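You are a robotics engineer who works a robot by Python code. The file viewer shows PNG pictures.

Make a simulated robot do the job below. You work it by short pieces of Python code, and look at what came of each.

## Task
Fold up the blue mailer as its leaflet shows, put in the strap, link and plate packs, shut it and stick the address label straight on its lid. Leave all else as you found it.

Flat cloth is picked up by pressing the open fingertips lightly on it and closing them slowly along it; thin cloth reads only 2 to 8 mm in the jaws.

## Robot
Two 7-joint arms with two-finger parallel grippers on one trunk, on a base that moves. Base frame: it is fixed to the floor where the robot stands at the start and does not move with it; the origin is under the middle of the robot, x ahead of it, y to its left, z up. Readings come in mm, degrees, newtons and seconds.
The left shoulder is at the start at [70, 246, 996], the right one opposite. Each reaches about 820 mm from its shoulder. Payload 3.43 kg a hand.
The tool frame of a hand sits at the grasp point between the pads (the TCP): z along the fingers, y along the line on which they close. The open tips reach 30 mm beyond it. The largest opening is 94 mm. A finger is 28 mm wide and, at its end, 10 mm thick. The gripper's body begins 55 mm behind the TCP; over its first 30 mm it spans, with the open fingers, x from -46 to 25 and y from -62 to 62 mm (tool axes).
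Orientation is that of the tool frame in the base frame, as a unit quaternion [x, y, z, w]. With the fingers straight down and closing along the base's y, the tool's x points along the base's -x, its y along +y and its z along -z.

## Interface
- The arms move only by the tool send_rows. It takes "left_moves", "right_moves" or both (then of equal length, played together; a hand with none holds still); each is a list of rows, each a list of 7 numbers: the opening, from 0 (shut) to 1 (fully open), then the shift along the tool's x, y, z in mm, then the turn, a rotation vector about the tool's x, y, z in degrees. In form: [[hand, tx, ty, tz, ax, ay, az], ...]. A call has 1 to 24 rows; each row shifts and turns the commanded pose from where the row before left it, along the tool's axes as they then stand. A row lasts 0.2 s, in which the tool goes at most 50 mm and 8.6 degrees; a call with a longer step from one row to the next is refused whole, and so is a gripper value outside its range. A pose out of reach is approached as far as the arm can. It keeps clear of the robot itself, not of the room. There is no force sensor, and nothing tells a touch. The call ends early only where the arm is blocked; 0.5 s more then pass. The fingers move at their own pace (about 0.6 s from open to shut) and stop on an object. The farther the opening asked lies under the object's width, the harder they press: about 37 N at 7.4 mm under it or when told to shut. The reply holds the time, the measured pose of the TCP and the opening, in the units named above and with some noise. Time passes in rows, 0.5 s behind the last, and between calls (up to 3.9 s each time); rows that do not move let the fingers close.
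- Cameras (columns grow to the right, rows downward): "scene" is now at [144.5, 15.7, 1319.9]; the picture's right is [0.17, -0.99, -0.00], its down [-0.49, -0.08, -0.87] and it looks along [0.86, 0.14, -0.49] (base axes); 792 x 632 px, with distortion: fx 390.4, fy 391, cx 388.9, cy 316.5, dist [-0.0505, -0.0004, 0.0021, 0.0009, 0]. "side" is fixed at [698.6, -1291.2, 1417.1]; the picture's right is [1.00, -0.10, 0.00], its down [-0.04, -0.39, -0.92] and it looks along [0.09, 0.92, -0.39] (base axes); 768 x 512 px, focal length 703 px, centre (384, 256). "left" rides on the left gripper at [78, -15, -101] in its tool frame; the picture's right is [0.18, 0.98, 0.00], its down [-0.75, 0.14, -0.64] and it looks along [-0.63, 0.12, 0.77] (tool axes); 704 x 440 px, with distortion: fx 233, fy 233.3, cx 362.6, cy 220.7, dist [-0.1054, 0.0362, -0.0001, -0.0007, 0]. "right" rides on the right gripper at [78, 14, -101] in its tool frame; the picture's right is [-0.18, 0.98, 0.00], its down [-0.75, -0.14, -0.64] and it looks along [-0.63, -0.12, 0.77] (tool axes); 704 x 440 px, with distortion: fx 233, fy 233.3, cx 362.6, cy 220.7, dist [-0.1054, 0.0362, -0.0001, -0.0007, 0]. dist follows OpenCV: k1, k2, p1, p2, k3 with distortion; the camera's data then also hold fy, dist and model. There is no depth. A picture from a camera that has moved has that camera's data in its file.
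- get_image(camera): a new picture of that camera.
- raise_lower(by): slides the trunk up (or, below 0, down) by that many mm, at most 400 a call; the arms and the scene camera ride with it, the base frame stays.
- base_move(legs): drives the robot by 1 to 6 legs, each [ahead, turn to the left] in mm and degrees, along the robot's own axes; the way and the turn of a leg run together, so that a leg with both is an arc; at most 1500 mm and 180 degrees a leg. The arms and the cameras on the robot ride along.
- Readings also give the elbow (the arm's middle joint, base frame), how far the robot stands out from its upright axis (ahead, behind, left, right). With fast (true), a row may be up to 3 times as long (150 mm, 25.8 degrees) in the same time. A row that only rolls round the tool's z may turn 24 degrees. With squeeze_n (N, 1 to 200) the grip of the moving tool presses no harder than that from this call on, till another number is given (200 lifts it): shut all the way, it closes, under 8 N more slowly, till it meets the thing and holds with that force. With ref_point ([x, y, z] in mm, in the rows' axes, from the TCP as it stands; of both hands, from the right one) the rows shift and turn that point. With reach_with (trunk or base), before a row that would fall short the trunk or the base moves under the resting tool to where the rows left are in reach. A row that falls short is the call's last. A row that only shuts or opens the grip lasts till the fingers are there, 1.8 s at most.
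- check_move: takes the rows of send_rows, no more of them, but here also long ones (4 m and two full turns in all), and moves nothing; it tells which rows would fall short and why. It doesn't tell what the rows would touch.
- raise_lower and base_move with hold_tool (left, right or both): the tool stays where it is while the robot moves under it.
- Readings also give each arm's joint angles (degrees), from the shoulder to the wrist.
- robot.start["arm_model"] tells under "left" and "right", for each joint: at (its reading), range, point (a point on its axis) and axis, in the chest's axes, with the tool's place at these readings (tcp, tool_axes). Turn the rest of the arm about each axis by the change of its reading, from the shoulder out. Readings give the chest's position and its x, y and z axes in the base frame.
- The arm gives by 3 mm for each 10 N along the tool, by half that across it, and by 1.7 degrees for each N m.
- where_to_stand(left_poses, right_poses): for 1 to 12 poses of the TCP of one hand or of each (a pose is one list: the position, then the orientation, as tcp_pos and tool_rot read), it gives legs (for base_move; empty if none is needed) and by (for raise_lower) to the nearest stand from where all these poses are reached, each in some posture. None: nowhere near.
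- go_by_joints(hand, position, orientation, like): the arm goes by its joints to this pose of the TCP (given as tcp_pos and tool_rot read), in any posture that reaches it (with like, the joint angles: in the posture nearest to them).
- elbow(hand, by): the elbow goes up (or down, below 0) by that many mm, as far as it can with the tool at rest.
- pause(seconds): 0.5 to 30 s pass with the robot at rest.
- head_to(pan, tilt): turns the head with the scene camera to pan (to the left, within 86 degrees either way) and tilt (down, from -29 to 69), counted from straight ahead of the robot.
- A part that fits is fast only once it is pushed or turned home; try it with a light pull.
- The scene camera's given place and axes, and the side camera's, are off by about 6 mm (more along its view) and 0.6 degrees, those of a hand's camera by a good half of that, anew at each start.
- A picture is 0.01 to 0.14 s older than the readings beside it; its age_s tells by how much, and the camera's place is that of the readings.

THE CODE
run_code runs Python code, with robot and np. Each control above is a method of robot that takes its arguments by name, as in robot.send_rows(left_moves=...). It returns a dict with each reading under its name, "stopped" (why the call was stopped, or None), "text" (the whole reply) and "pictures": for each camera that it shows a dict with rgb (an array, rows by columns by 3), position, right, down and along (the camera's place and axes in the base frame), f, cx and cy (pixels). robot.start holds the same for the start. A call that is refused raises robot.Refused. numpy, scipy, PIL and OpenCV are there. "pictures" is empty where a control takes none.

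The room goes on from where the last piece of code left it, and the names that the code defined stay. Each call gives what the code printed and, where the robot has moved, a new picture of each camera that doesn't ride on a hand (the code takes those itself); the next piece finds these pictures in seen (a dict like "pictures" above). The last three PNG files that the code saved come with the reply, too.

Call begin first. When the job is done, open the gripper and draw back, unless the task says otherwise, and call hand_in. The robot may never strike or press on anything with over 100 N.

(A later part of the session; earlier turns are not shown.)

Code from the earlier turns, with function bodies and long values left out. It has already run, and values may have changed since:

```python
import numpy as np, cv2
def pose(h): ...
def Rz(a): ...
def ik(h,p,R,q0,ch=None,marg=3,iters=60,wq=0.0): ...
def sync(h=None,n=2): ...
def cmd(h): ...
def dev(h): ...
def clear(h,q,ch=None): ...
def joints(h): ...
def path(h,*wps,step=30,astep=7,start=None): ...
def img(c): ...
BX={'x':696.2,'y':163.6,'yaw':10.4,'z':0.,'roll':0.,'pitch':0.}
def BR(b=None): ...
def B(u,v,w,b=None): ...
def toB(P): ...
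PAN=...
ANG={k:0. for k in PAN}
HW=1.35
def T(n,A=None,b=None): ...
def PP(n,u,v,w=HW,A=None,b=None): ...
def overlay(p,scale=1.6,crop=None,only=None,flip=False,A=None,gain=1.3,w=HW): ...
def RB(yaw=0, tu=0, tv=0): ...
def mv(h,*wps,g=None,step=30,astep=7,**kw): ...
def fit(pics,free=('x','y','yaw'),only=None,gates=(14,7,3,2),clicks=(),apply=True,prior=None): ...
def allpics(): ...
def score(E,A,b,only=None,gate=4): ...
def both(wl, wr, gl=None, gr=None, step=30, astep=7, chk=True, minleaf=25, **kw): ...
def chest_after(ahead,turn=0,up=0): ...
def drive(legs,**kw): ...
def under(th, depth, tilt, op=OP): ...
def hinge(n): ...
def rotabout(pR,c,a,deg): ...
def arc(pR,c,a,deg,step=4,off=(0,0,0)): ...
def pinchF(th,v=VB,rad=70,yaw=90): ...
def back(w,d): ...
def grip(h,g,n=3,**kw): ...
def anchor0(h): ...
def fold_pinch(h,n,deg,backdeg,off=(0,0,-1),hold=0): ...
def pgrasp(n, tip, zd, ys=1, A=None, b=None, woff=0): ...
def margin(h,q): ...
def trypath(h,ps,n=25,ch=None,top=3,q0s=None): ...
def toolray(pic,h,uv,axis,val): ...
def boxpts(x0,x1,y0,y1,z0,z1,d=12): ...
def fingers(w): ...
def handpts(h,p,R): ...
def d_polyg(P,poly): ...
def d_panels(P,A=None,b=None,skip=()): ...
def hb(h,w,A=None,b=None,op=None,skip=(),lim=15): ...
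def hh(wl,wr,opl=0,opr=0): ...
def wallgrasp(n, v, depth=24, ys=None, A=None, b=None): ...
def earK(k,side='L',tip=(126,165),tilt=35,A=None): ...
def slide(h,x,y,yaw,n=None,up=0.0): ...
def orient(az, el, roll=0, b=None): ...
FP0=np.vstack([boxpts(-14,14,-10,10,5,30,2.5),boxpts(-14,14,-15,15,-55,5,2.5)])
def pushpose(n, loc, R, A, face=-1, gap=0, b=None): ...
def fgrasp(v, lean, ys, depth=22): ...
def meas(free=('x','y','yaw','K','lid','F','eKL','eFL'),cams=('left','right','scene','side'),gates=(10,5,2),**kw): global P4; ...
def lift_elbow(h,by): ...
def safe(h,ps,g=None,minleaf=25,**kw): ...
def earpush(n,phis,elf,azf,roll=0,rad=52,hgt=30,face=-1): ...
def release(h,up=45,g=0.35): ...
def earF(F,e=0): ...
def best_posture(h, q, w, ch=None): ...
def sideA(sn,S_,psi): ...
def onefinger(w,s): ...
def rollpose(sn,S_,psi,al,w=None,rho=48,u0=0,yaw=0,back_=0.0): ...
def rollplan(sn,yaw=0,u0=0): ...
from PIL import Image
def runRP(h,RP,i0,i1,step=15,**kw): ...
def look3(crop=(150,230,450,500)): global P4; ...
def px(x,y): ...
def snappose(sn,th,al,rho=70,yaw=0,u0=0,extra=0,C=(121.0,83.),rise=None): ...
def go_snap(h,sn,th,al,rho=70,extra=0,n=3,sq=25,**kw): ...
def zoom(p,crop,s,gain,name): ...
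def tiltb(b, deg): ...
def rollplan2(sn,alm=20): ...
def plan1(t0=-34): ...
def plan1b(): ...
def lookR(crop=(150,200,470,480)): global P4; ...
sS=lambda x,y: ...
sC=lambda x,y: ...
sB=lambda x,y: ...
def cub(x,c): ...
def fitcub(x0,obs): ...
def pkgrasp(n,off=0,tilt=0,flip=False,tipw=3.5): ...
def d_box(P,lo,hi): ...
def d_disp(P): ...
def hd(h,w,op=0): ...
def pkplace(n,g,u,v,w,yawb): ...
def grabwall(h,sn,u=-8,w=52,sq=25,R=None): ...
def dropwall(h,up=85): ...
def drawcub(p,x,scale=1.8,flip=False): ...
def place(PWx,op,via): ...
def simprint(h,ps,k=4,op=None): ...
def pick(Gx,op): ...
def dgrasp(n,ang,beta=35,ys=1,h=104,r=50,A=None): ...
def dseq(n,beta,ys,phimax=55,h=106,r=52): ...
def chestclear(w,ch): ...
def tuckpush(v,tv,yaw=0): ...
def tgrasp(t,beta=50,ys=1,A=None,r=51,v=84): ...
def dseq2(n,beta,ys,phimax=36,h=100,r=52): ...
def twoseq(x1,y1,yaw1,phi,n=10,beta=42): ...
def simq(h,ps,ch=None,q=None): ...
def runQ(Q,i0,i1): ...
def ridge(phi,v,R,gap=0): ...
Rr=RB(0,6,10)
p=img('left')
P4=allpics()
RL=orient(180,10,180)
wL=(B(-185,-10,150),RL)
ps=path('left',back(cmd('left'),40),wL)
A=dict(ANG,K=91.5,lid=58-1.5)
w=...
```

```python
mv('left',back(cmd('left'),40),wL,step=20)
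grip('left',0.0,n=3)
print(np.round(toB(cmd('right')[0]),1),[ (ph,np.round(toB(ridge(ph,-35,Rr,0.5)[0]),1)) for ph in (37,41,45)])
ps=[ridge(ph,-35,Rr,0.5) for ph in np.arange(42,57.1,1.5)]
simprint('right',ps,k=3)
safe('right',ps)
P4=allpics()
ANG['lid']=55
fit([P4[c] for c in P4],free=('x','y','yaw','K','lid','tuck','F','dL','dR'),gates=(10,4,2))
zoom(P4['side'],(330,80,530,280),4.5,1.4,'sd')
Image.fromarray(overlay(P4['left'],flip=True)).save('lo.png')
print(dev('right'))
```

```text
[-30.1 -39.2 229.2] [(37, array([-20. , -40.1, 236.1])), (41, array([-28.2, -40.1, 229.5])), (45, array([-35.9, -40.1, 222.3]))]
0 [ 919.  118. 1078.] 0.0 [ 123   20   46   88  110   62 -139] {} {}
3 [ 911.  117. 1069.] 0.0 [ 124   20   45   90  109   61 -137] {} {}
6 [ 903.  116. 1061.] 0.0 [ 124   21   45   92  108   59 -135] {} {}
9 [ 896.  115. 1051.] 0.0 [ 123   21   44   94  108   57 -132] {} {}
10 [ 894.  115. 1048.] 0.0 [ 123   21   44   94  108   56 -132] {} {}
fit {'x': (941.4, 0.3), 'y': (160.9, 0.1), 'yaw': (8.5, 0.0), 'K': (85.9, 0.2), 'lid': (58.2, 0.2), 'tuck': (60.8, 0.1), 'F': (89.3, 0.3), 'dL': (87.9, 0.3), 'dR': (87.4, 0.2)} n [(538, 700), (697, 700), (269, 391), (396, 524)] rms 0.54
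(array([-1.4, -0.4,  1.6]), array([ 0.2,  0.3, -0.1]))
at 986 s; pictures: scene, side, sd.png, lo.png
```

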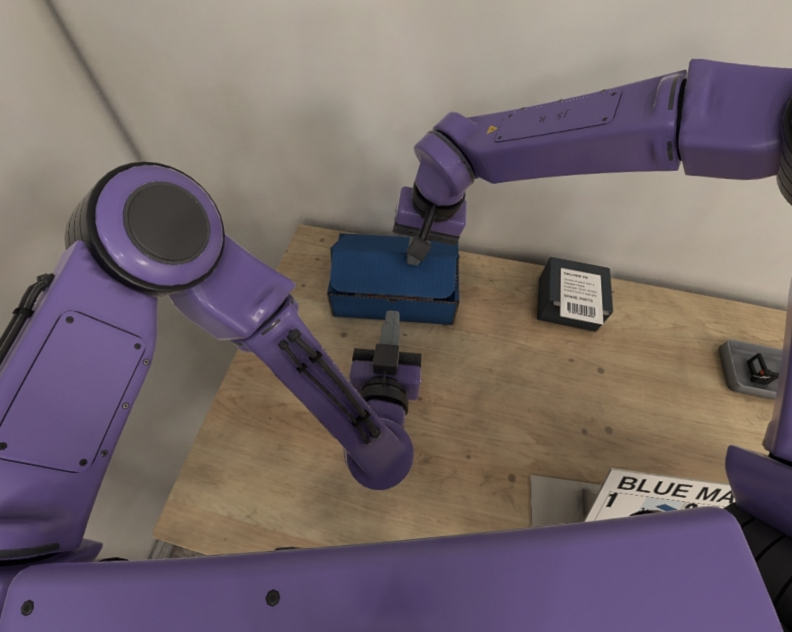

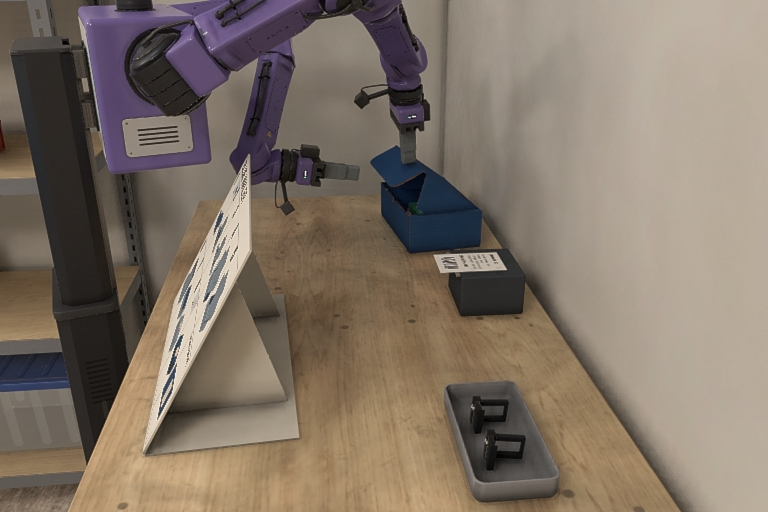

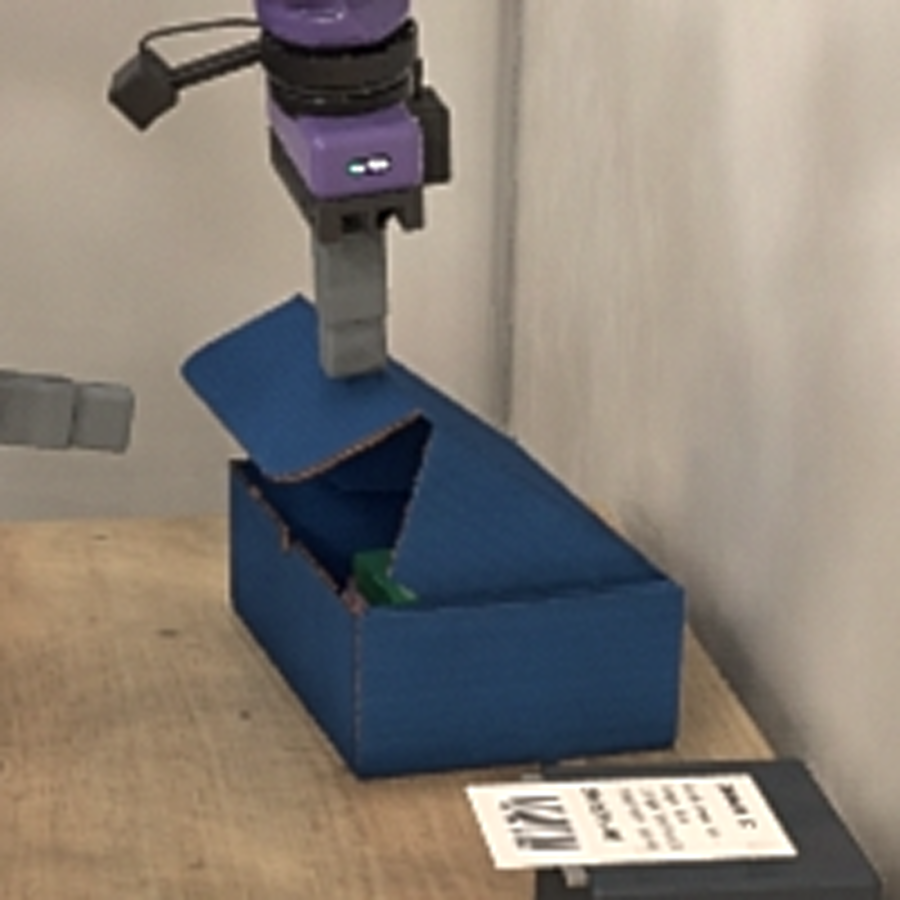

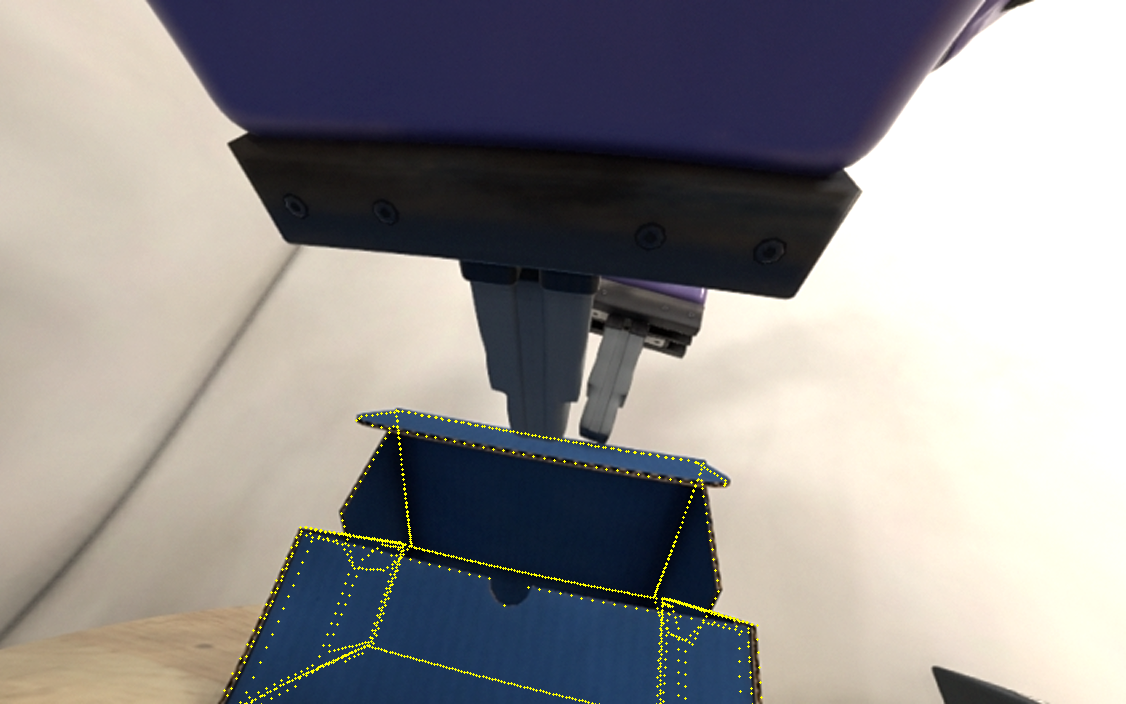

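```python
w0=cmd('right')
mv('right',(w0[0]+BR()@np.array([6,0,12]),w0[1]),step=3)
P4=allpics()
fit([P4[c] for c in P4],free=('x','y','yaw','K','lid','tuck','F','dL','dR'),gates=(12,5,2))
print('phi',ANG['K']+ANG['lid']-90, np.round(toB(PP('lid',307,-35)),1), np.round(toB(pose('right')[0]+pose('right')[1][:,2]*30),1))
zoom(P4['side'],(330,80,530,280),4.5,1.4,'sd')
Image.fromarray(overlay(P4['left'],flip=True)).save('lo.png')
```

```text
fit {'x': (945.1, 0.1), 'y': (160.2, 0.1), 'yaw': (8.7, 0.0), 'K': (88.9, 0.1), 'lid': (51.0, 0.2), 'tuck': (58.5, 0.3), 'F': (84.8, 0.2), 'dL': (87.5, 0.2), 'dR': (89.2, 0.2)} n [(482, 700), (697, 700), (409, 424), (465, 559)] rms 0.63
phi 49.825457503799214 [-37.3 -35.  178.2] [-50.1 -31.6 180.8]
at 987 s; pictures: scene, side, sd.png, lo.png
```

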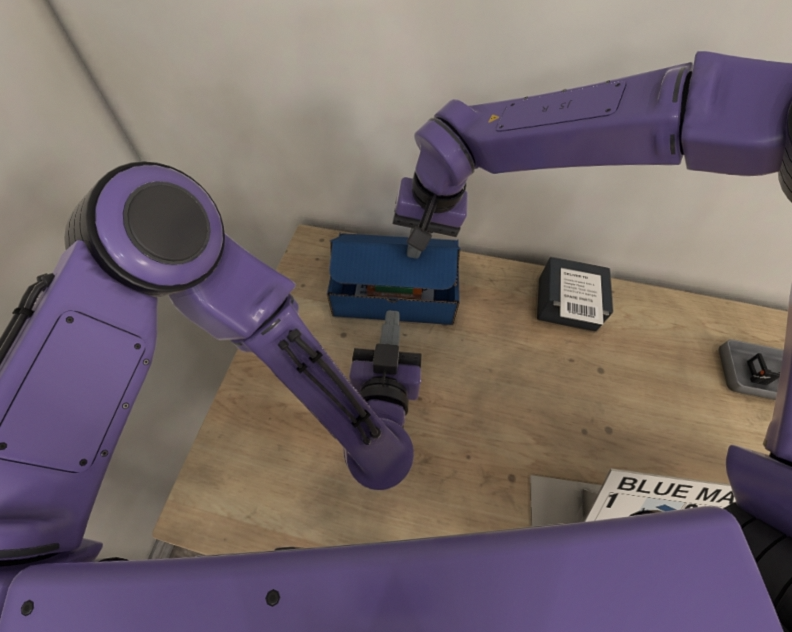

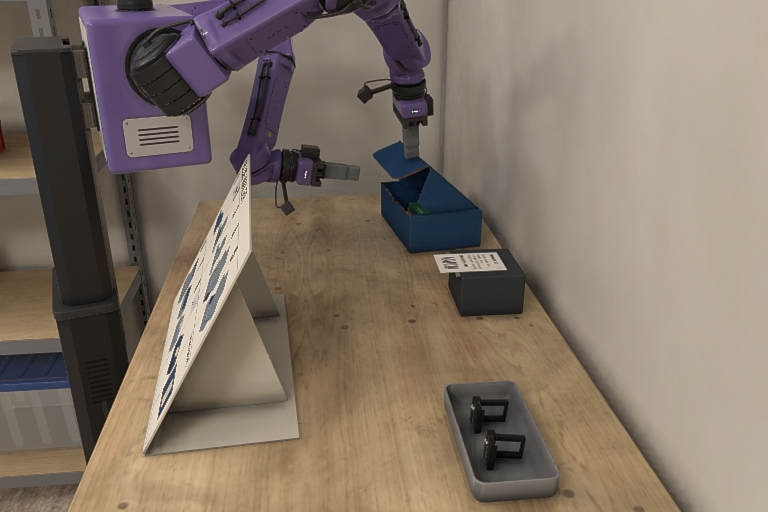

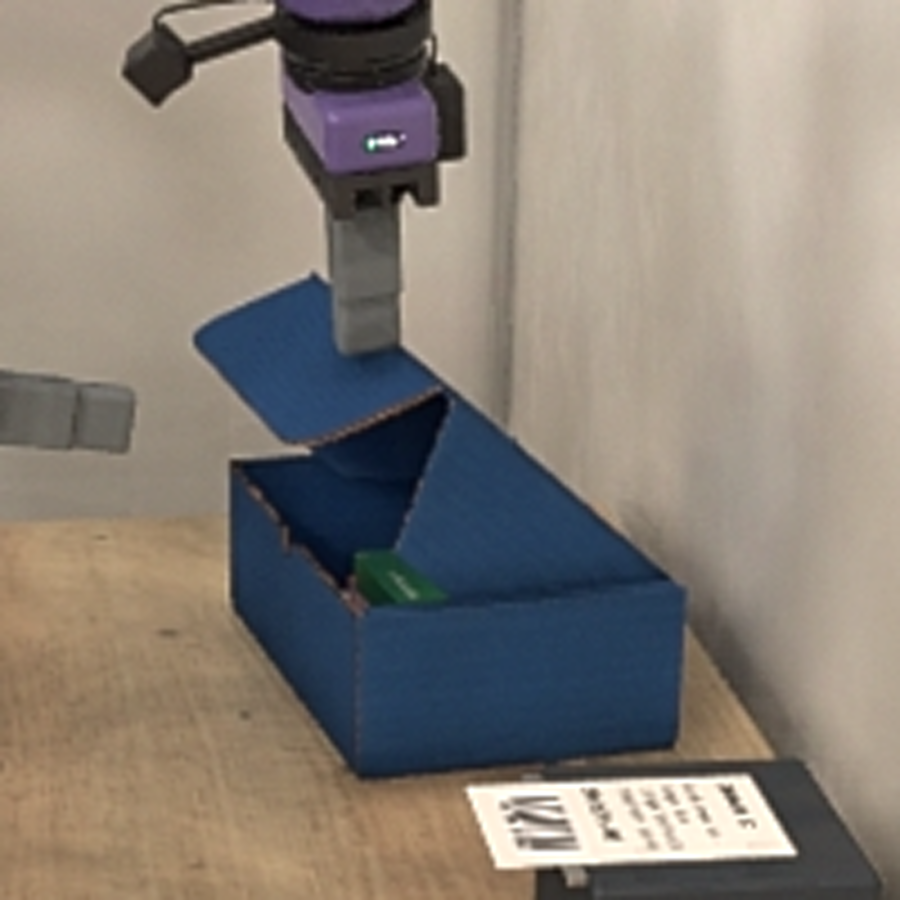

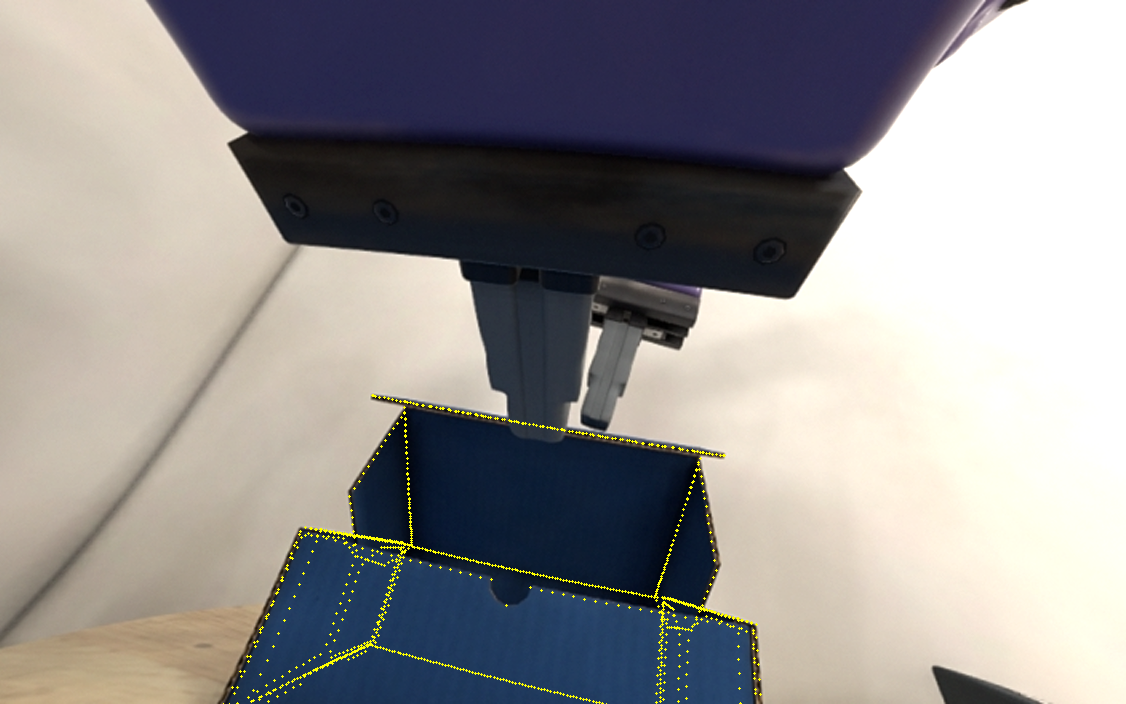

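```python
ANG['F']=87.5; BX['x']=943.3
def lidA(phi,t=None,K=None):
    K=ANG['K'] if K is None else K
    return dict(ANG,K=K,lid=phi+90-K,tuck=ANG['tuck'] if t is None else t)
def lidp(phi,b,v,R,gap=0,K=None): return pushpose('lid',(156+b,v),R,lidA(phi,K=K),gap=gap)
print(PAN['lid'])
for R,nm in((Rr,'6,10'),(RB(0,10,15),'10,15'),(RB(0,12,20),'12,20')):
  for b in (40,55):
    for ph in (57,68):
        w=lidp(ph,b,-35,R,K=88); q,e,_=ik('right',*w,joints('right'),None,marg=1)
        A=lidA(ph,62,88); wl=pushpose('tuck',(357,-30),RL,A)
        print(nm,b,ph,np.round(toB(w[0])),round(e,1),np.round(q),{k:v for k,v in clear('right',q).items() if v<80},hb('right',w,A,lim=30),hh(wl,w))
```

```text
('K', (156, 0), (0, -1), [(156, -110.3), (156, 110.3), (307, 110.3), (307, -110.3)])
6,10 40 57 [ 49. -40. 142.] 0.1 [ 105.   12.   46.   61.  113.   62. -153.] {'wallB': 54} {} 61
6,10 40 68 [ 43. -40. 134.] 0.1 [ 105.   12.   46.   63.  112.   61. -151.] {'wallB': 61} {} 88
6,10 55 57 [ 36. -40. 150.] 0.0 [ 108.   14.   45.   66.  112.   61. -150.] {'wallB': 67} {} 64
6,10 55 68 [ 29. -40. 140.] 0.0 [ 107.   14.   45.   68.  111.   59. -148.] {'wallB': 74} {} 89
10,15 40 57 [ 48. -43. 142.] 0.0 [ 106.   17.   47.   68.  112.   53. -148.] {'wallB': 58} {} 52
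10,15 40 68 [ 41. -43. 135.] 0.0 [ 106.   18.   47.   70.  111.   51. -147.] {'wallB': 65} {} 79
10,15 55 57 [ 35. -43. 150.] 0.0 [ 109.   19.   46.   73.  111.   52. -145.] {'wallB': 71} {} 57
10,15 55 68 [ 27. -43. 140.] 0.0 [ 108.   19.   46.   75.  110.   50. -143.] {'wallB': 78} {} 82
12,20 40 57 [ 47. -45. 142.] 0.0 [ 106.   21.   49.   72.  112.   46. -146.] {'wallB': 60} {} 49
12,20 40 68 [ 41. -45. 135.] 0.0 [ 106.   22.   48.   74.  111.   45. -144.] {'wallB': 67} {} 75
12,20 55 57 [ 35. -45. 150.] 0.0 [ 108.   23.   48.   77.  111.   45. -143.] {'wallB': 72} {} 53
12,20 55 68 [ 27. -45. 140.] 0.0 [ 108.   23.   47.   79.  110.   43. -141.] {} {} 78
at 987 s; pictures: none, as the robot has not moved
```

```python
w1=lidp(49,146,-35,Rr,K=88.5); w2=lidp(48,50,-35,Rr,K=88.5)
print(np.round(toB(cmd('right')[0]),1),np.round(toB(w1[0]),1),np.round(toB(w2[0]),1))
mv('right',w1,step=5); mv('right',w2,step=8)
def look(free=('x','y','yaw','K','lid','tuck','dL','dR'),gates=(12,5,2),cams=('left','right','scene','side'),pic=True):
    global P4
    P4=allpics(); fit([P4[c] for c in cams],free=free,gates=gates)
    print('phi',round(ANG['K']+ANG['lid']-90,1),'ridge',np.round(toB(PP('lid',307,0)),1)[[0,2]],'tip',np.round(toB(PP('tuck',379.5,0,0)),1)[[0,2]],'Ftop in',np.round(toB(PP('F',-155,0,2*HW)),1)[[0,2]])
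    if pic:
        zoom(P4['side'],(330,110,510,270),5,1.4,'sd')
        Image.fromarray(overlay(P4['left'],scale=2.6,crop=(150,0,550,260),flip=True)).save('lo.png')
look()
```

```text
[-50.1 -37.5 209.8] [-28.8 -40.1 213. ] [ 47.  -40.1 153.5]
fit {'x': (966.9, 0.2), 'y': (161.5, 0.1), 'yaw': (4.4, 0.1), 'K': (87.3, 0.2), 'lid': (65.3, 0.3), 'tuck': (26.0, 0.4), 'dL': (77.5, 0.5), 'dR': (96.3, 0.4)} n [(247, 700), (361, 700), (179, 401), (195, 491)] rms 0.86
phi 62.6 ridge [-53.8 150.3] tip [-126.2  153.5] Ftop in [-78.6  79.8]
at 992 s; pictures: scene, side, sd.png, lo.png
```

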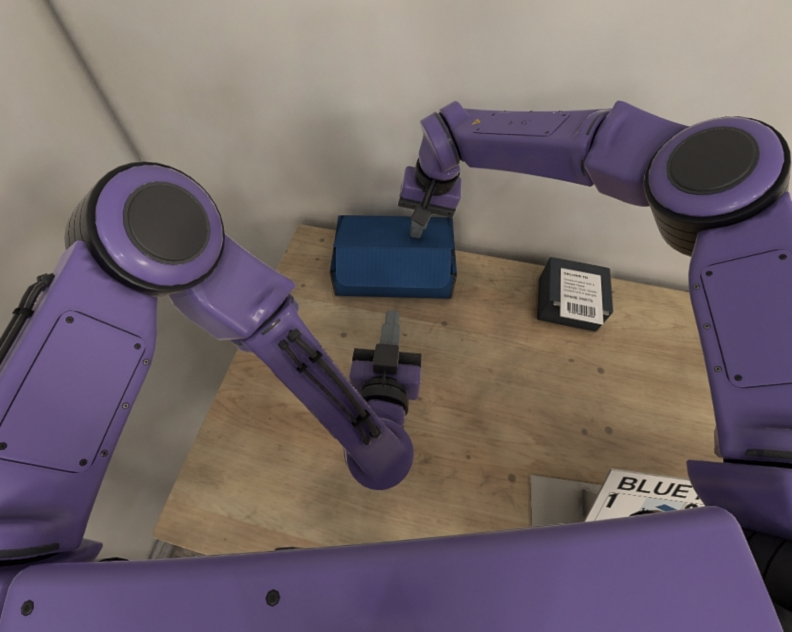

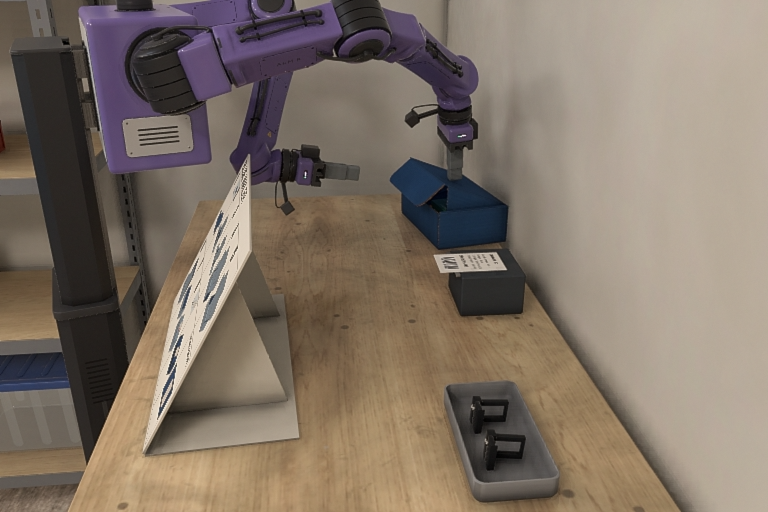

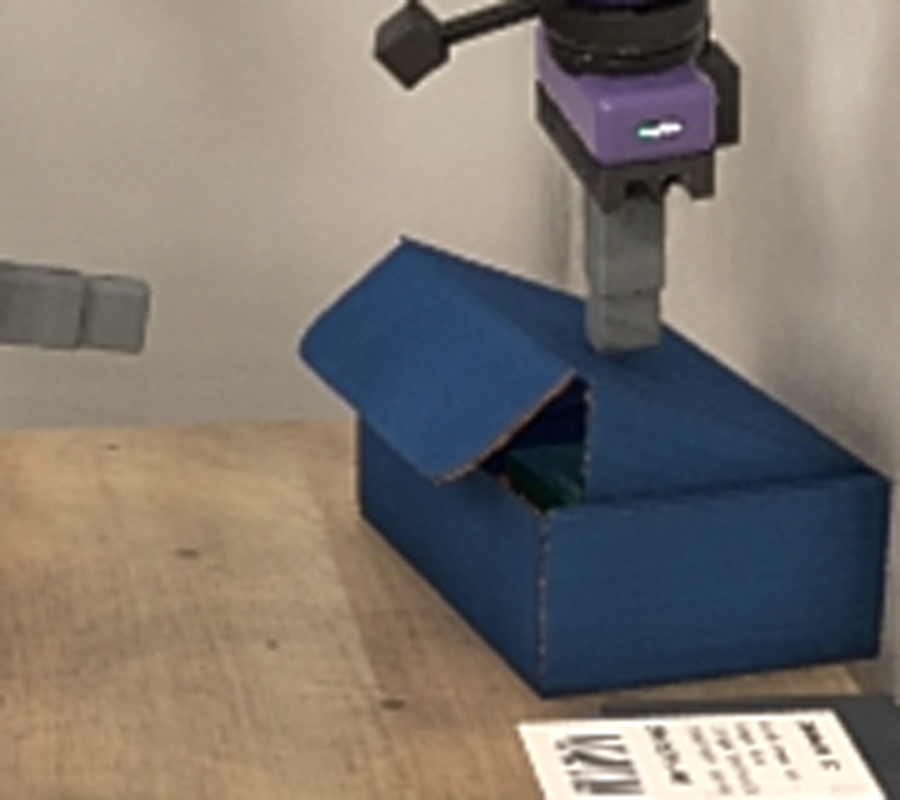

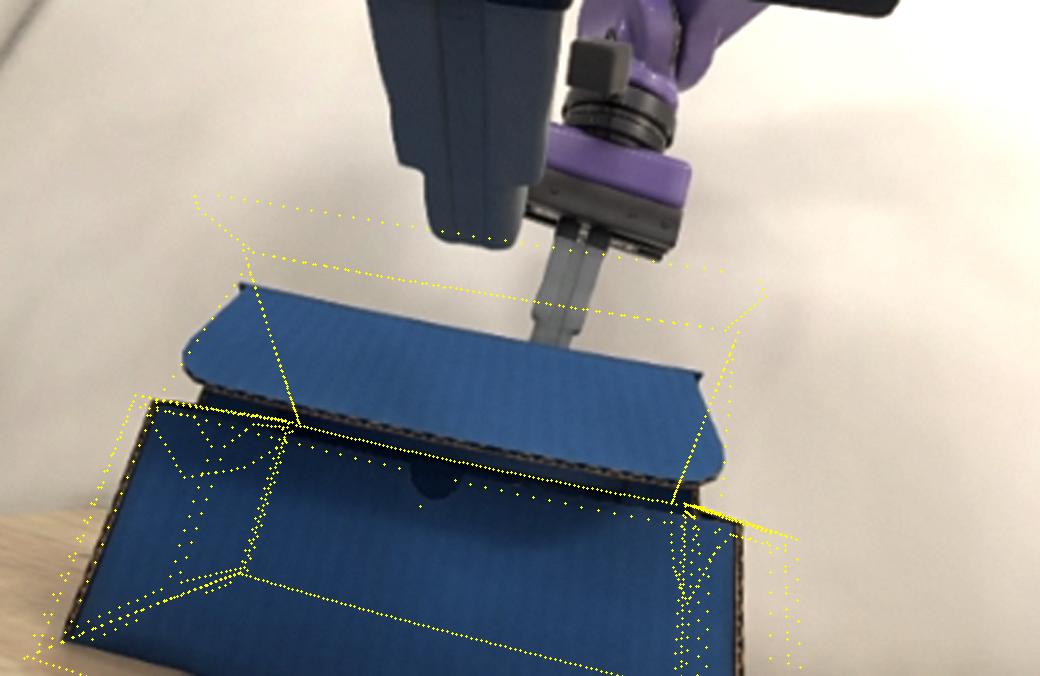

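```python
BX.update(x=990,y=168,yaw=9); ANG.update(K=87,lid=68,tuck=60,dL=89,dR=89,F=88)
fit([P4[c] for c in P4],free=('x','y','yaw','K','lid','tuck'),gates=(16,8,4,2))
print('phi',round(ANG['K']+ANG['lid']-90,1))
Image.fromarray(overlay(P4['left'],scale=2.6,crop=(150,0,550,260),flip=True)).save('lo.png')
Image.fromarray(overlay(P4['right'],flip=True)).save('ro.png')
Image.fromarray(overlay(P4['side'],scale=5,crop=(360,110,560,280))).save('so.png')
print(B(78,122,0),B(78,-122,0),dev('right'))
```

```text
fit {'x': (1000.1, 0.2), 'y': (175.0, 0.1), 'yaw': (10.0, 0.1), 'K': (90.1, 0.1), 'lid': (67.3, 0.2), 'tuck': (66.1, 0.2)} n [(546, 700), (590, 700), (357, 401), (402, 491)] rms 0.65
phi 67.4
[1055.7  308.7  850. ] [1098.2   68.5  850. ] (array([-2. ,  0.6,  2.6]), array([ 0.2,  0.2, -0.1]))
at 992 s; pictures: lo.png, ro.png, so.png
```

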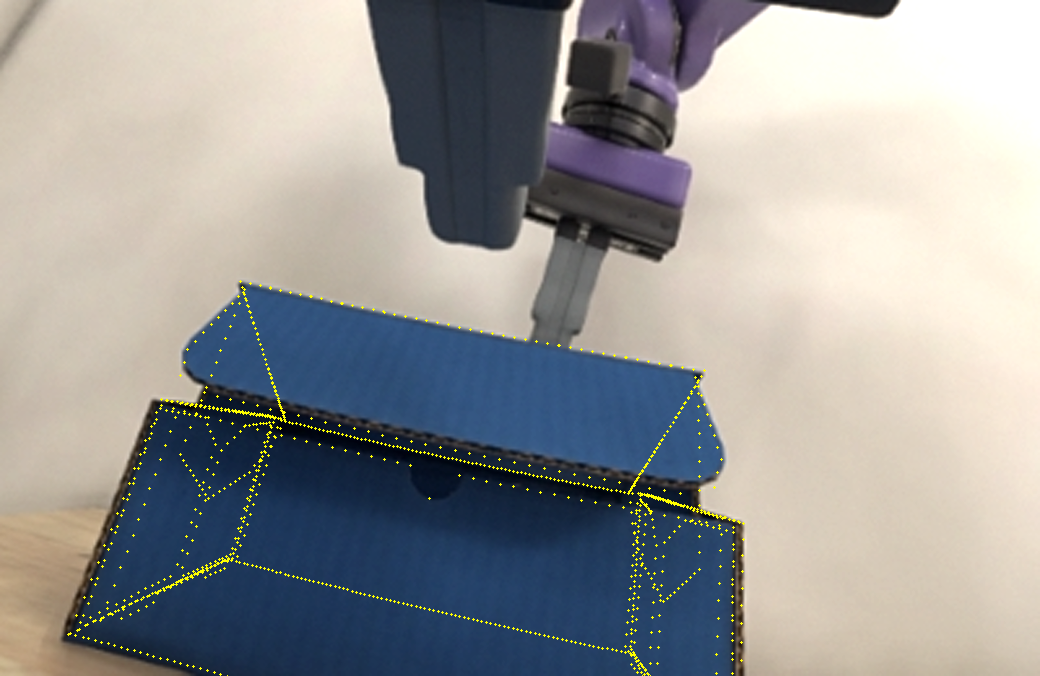

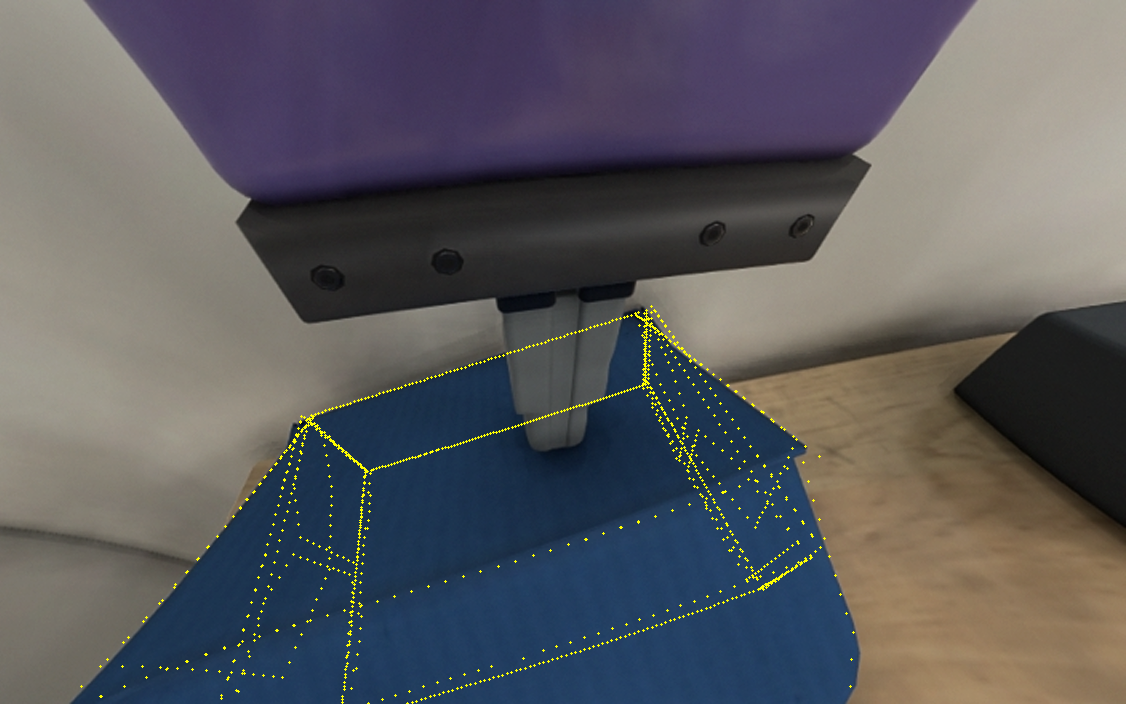

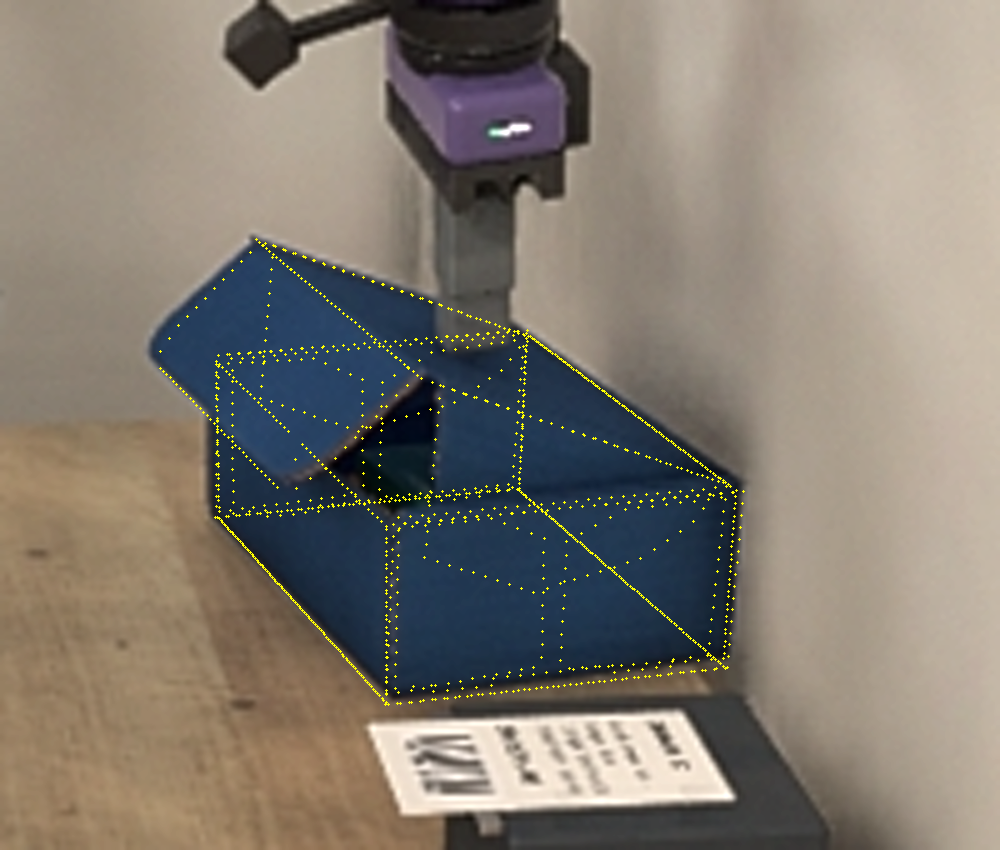

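```python
for cams in (('left','right','scene','side'),('left',),('left','side'),('right','scene')):
    b0=dict(BX);a0=dict(ANG)
    print(cams,end=' '); fit([P4[c] for c in cams],free=('x','y','yaw','K','lid','tuck','F'),gates=(8,5,3,2),apply=False)
```

```text
('left', 'right', 'scene', 'side') fit {'x': (1002.2, 0.2), 'y': (177.5, 0.1), 'yaw': (11.5, 0.0), 'K': (90.5, 0.1), 'lid': (67.2, 0.1), 'tuck': (62.5, 0.2), 'F': (86.8, 0.4)} n [(553, 700), (665, 700), (393, 401), (413, 491)] rms 0.52
('left',) fit {'x': (998.9, 0.4), 'y': (175.7, 0.3), 'yaw': (10.9, 0.3), 'K': (87.9, 0.4), 'lid': (69.4, 0.4), 'tuck': (64.4, 0.3), 'F': (89.0, 0.6)} n [(553, 700)] rms 0.34
('left', 'side') fit {'x': (1001.6, 0.2), 'y': (176.9, 0.1), 'yaw': (11.5, 0.1), 'K': (90.2, 0.2), 'lid': (67.1, 0.2), 'tuck': (64.1, 0.3), 'F': (86.5, 0.4)} n [(553, 700), (413, 491)] rms 0.43
('right', 'scene') fit {'x': (1003.3, 0.2), 'y': (178.2, 0.1), 'yaw': (11.1, 0.0), 'K': (91.7, 0.2), 'lid': (66.3, 0.2), 'tuck': (61.3, 0.2), 'F': (86.3, 1.0)} n [(700, 700), (393, 401)] rms 0.47
at 992 s; pictures: none, as the robot has not moved
```

```python
BX.update(x=1001.5,y=177,yaw=11.3); ANG.update(K=89.8,lid=67.5,tuck=63,F=87)
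sync('left')
def lowpt(h,n,face=-1,w=None):
    p,R=pose(h) if w is None else w; Rp,t=T(n); L=(FP0@R.T+p-t)@Rp; s=(L[:,2]-HW)*face-HW; i=s.argmin(); return np.round(L[i,:2],1),round(float(s[i]),1),FP0[i]@R.T+p
loc,s,Pc=lowpt('right','lid'); print(loc,s,np.round(toB(Pc),1))
p0,R0=cmd('right'); ps=[]
for ph in np.arange(66,56.9,-1.5):
    d=PP('lid',*loc,0,A=lidA(ph))-PP('lid',*loc,0); ps.append((p0+d,R0))
safe('right',ps)
RL=orient(180,10,180)
w=pushpose('tuck',(357,25),RL,lidA(57),gap=14)
print(np.round(toB(w[0])),np.round(toB(cmd('left')[0])))
mv('left',(w[0]+BR()@np.array([-25,0,6]),RL),step=20)
look(gates=(8,4,2))
```

```text
[269.4 -49.7] -2.8 [-28.5 -49.7 123.3]
[-136.   25.  166.] [-247.   -2.  150.]
fit {'x': (1003.2, 0.2), 'y': (177.4, 0.1), 'yaw': (10.6, 0.1), 'K': (92.3, 0.1), 'lid': (57.2, 0.2), 'tuck': (63.7, 0.4), 'dL': (91.5, 0.3), 'dR': (89.1, 0.2)} n [(345, 700), (441, 700), (349, 369), (406, 507)] rms 0.52
phi 59.4 ridge [-56.7 157.5] tip [-118.1  119. ] Ftop in [-79.3  79.8]
at 996 s; pictures: scene, side, sd.png, lo.png
```

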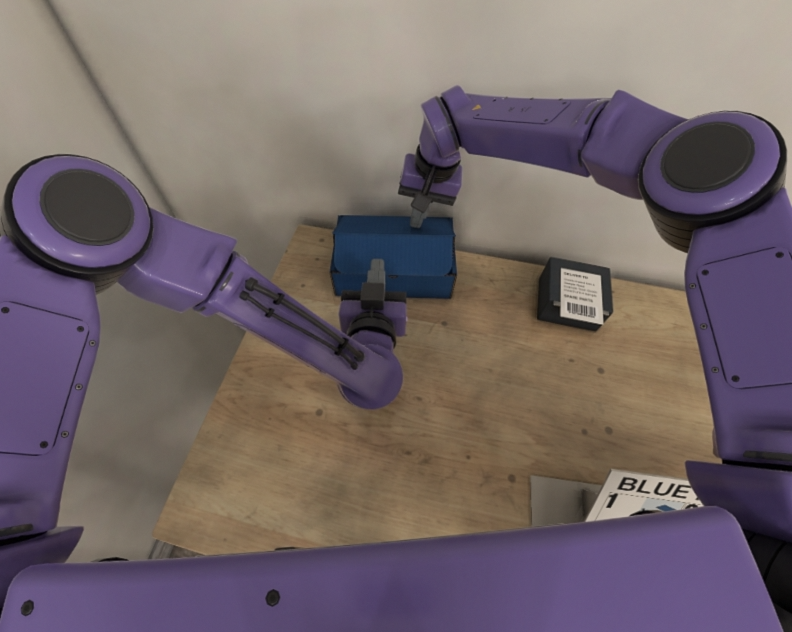

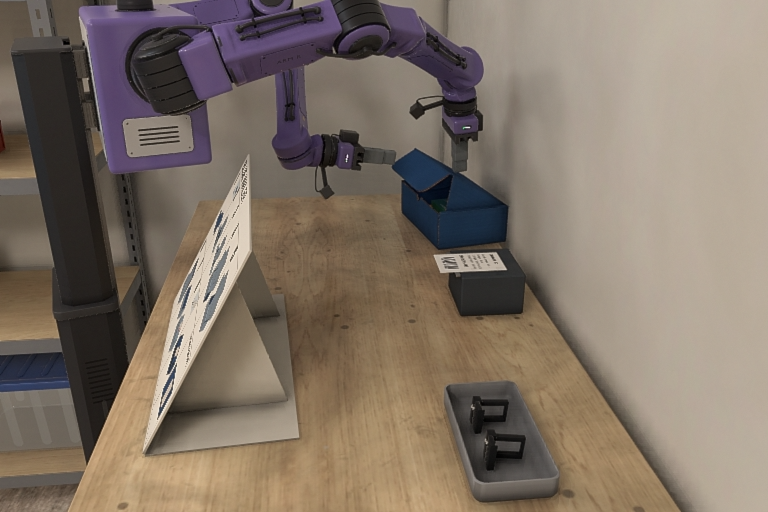

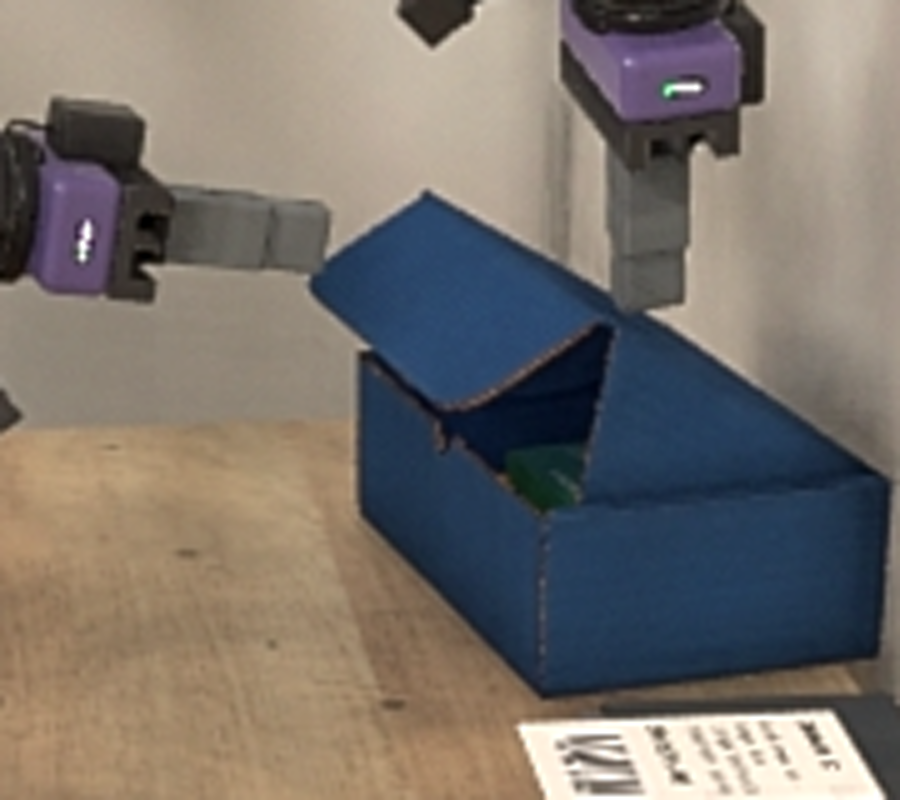

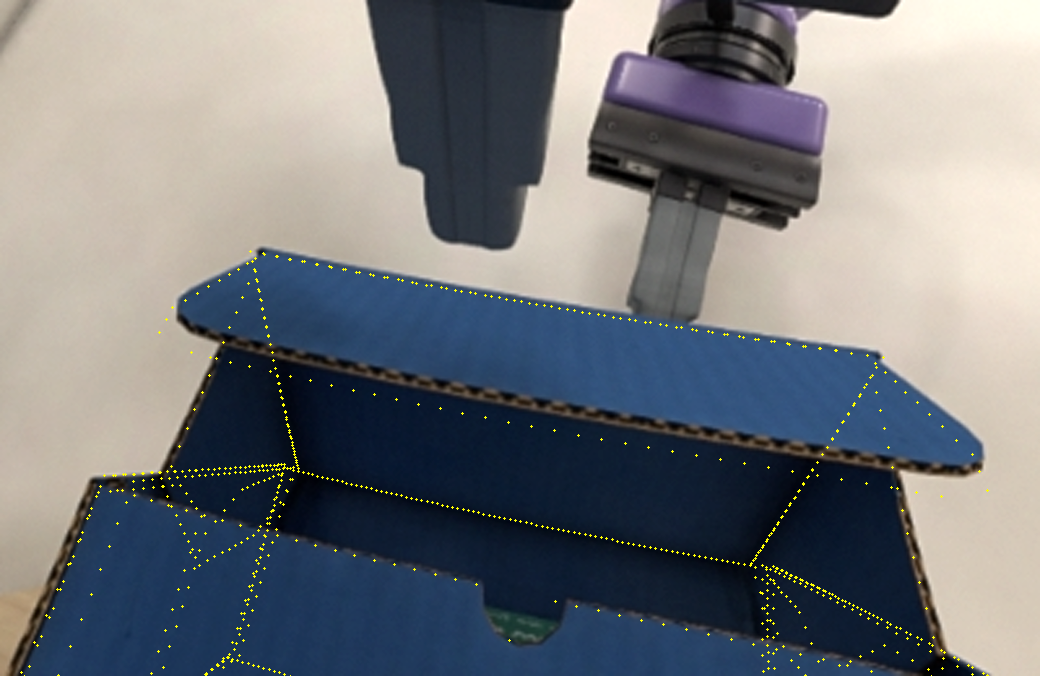

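```python
ANG.update(tuck=59,K=90,lid=58)
for cams in (('left',),('left','side'),('left','right','scene','side')):
    print(cams,end=' '); fit([P4[c] for c in cams],free=('x','y','yaw','K','lid','tuck','F'),gates=(20,10,5,3,2),apply=len(cams)==4)
print('phi',round(ANG['K']+ANG['lid']-90,1)); print(lowpt('right','lid')[:2])
Image.fromarray(overlay(P4['left'],scale=2.2,crop=(100,0,600,260),flip=True)).save('lo.png')
Image.fromarray(overlay(P4['right'],flip=True)).save('ro.png')
```

```text
('left',) fit {'x': (999.3, 0.5), 'y': (176.3, 0.2), 'yaw': (11.5, 0.2), 'K': (88.7, 0.4), 'lid': (59.5, 0.4), 'tuck': (63.2, 0.1), 'F': (90.2, 0.6)} n [(527, 700)] rms 0.56
('left', 'side') fit {'x': (1002.6, 0.3), 'y': (177.1, 0.1), 'yaw': (11.7, 0.1), 'K': (91.2, 0.2), 'lid': (57.1, 0.2), 'tuck': (63.1, 0.1), 'F': (86.9, 0.4)} n [(526, 700), (434, 507)] rms 0.5
('left', 'right', 'scene', 'side') fit {'x': (1002.8, 0.2), 'y': (176.6, 0.1), 'yaw': (11.6, 0.0), 'K': (90.8, 0.2), 'lid': (57.5, 0.2), 'tuck': (62.8, 0.1), 'F': (86.1, 0.3)} n [(527, 700), (666, 700), (348, 369), (434, 507)] rms 0.54
phi 58.3
(array([268., -49.]), -1.2)
at 996 s; pictures: lo.png, ro.png
```

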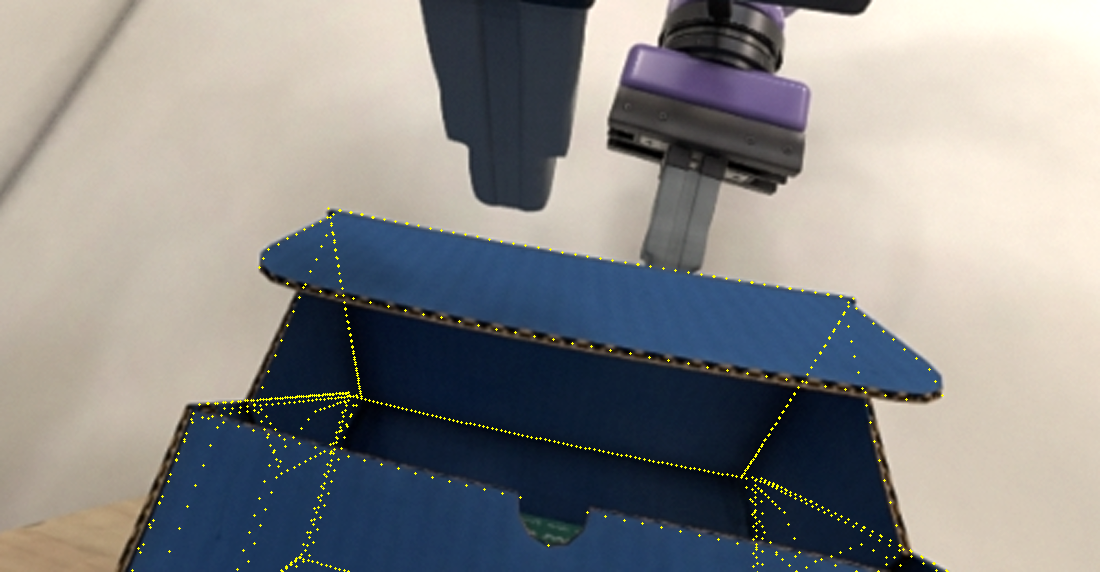

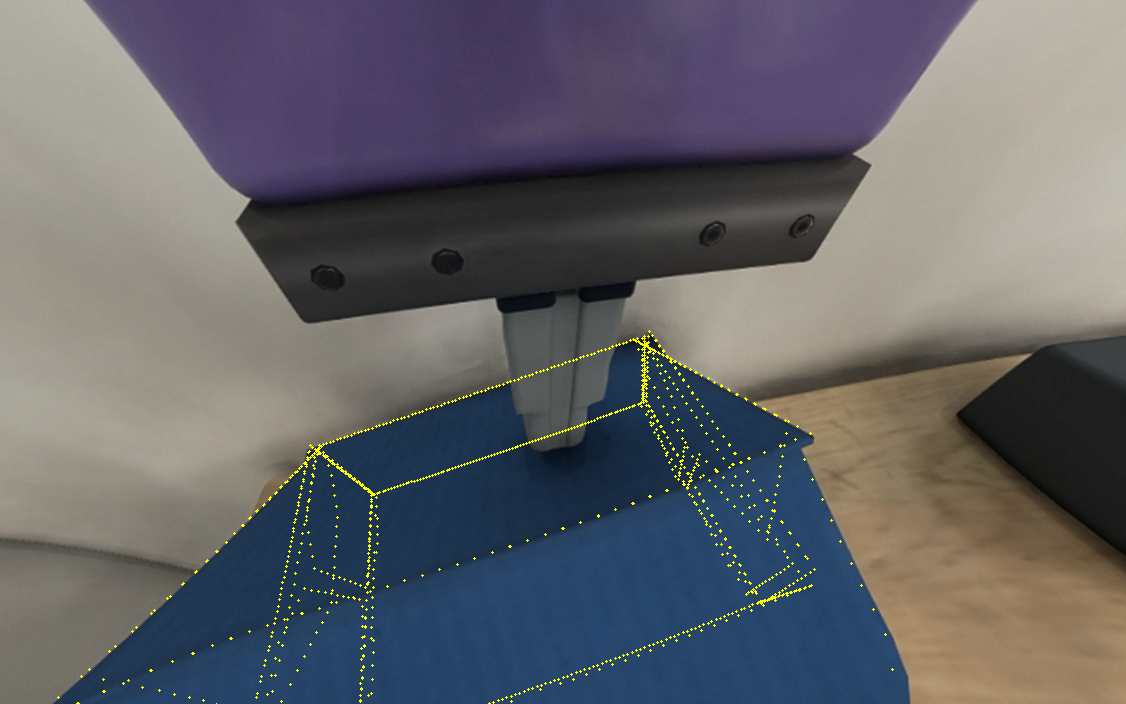

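```python
EL=np.array([13,0,29.5])
def tk(phi,t,a=50,v=25,gap=0,R=None,K=None):
    R=orient(180,10,180) if R is None else R
    return (PP('tuck',307+a,v,-gap,A=lidA(phi,t,K))-R@EL,R)
mv('left',tk(58.3,63,gap=8),step=12)
safe('left',[tk(58.3,t) for t in (58,61,64,67,70,73)])
C=B(78,-122,0); wl0=cmd('left'); wr0=cmd('right')
def rotw(w,a,C=C): Rq=Rz(a); return (Rq@(w[0]-C)+C,Rq@w[1])
angs=np.linspace(-1,-10.5,11)
simprint('right',[rotw(wr0,a) for a in angs],k=5); simprint('left',[rotw(wl0,a) for a in angs],k=5)
look(gates=(14,8,4,2)); print(lowpt('left','tuck')[:2],lowpt('right','lid')[:2])
```

```text
0 [1006.  131. 1021.] 0.0 [ 108   11   46   59  113   67 -155] {'wallB': 46} {}
5 [1012.  139. 1021.] 0.0 [ 107    9   46   56  114   67 -150] {'wallB': 44} {}
10 [1017.  147. 1021.] 0.0 [ 106    7   45   52  114   68 -147] {'wallB': 38} {}
0 [884. 181. 996.] 0.1 [101   1  42 102 -22  97 -71] {'table': 51} {}
5 [894. 199. 996.] 0.1 [101   5  40 102 -26  89 -67] {'table': 51} {}
10 [905. 216. 996.] 0.2 [102   9  38 102 -30  81 -63] {'table': 51} {}
fit {'x': (1002.4, 0.1), 'y': (176.2, 0.1), 'yaw': (11.3, 0.0), 'K': (89.9, 0.1), 'lid': (58.8, 0.1), 'tuck': (74.9, 0.1), 'dL': (89.0, 0.2), 'dR': (89.2, 0.2)} n [(540, 700), (659, 700), (342, 370), (415, 506)] rms 0.59
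phi 58.8 ridge [-52.6 159.1] tip [-106.  110.] Ftop in [-80.5  79.8]
(array([354.2,  13.7]), 0.4) (array([268.8, -48.7]), -0.4)
at 999 s; pictures: scene, side, sd.png, lo.png
```

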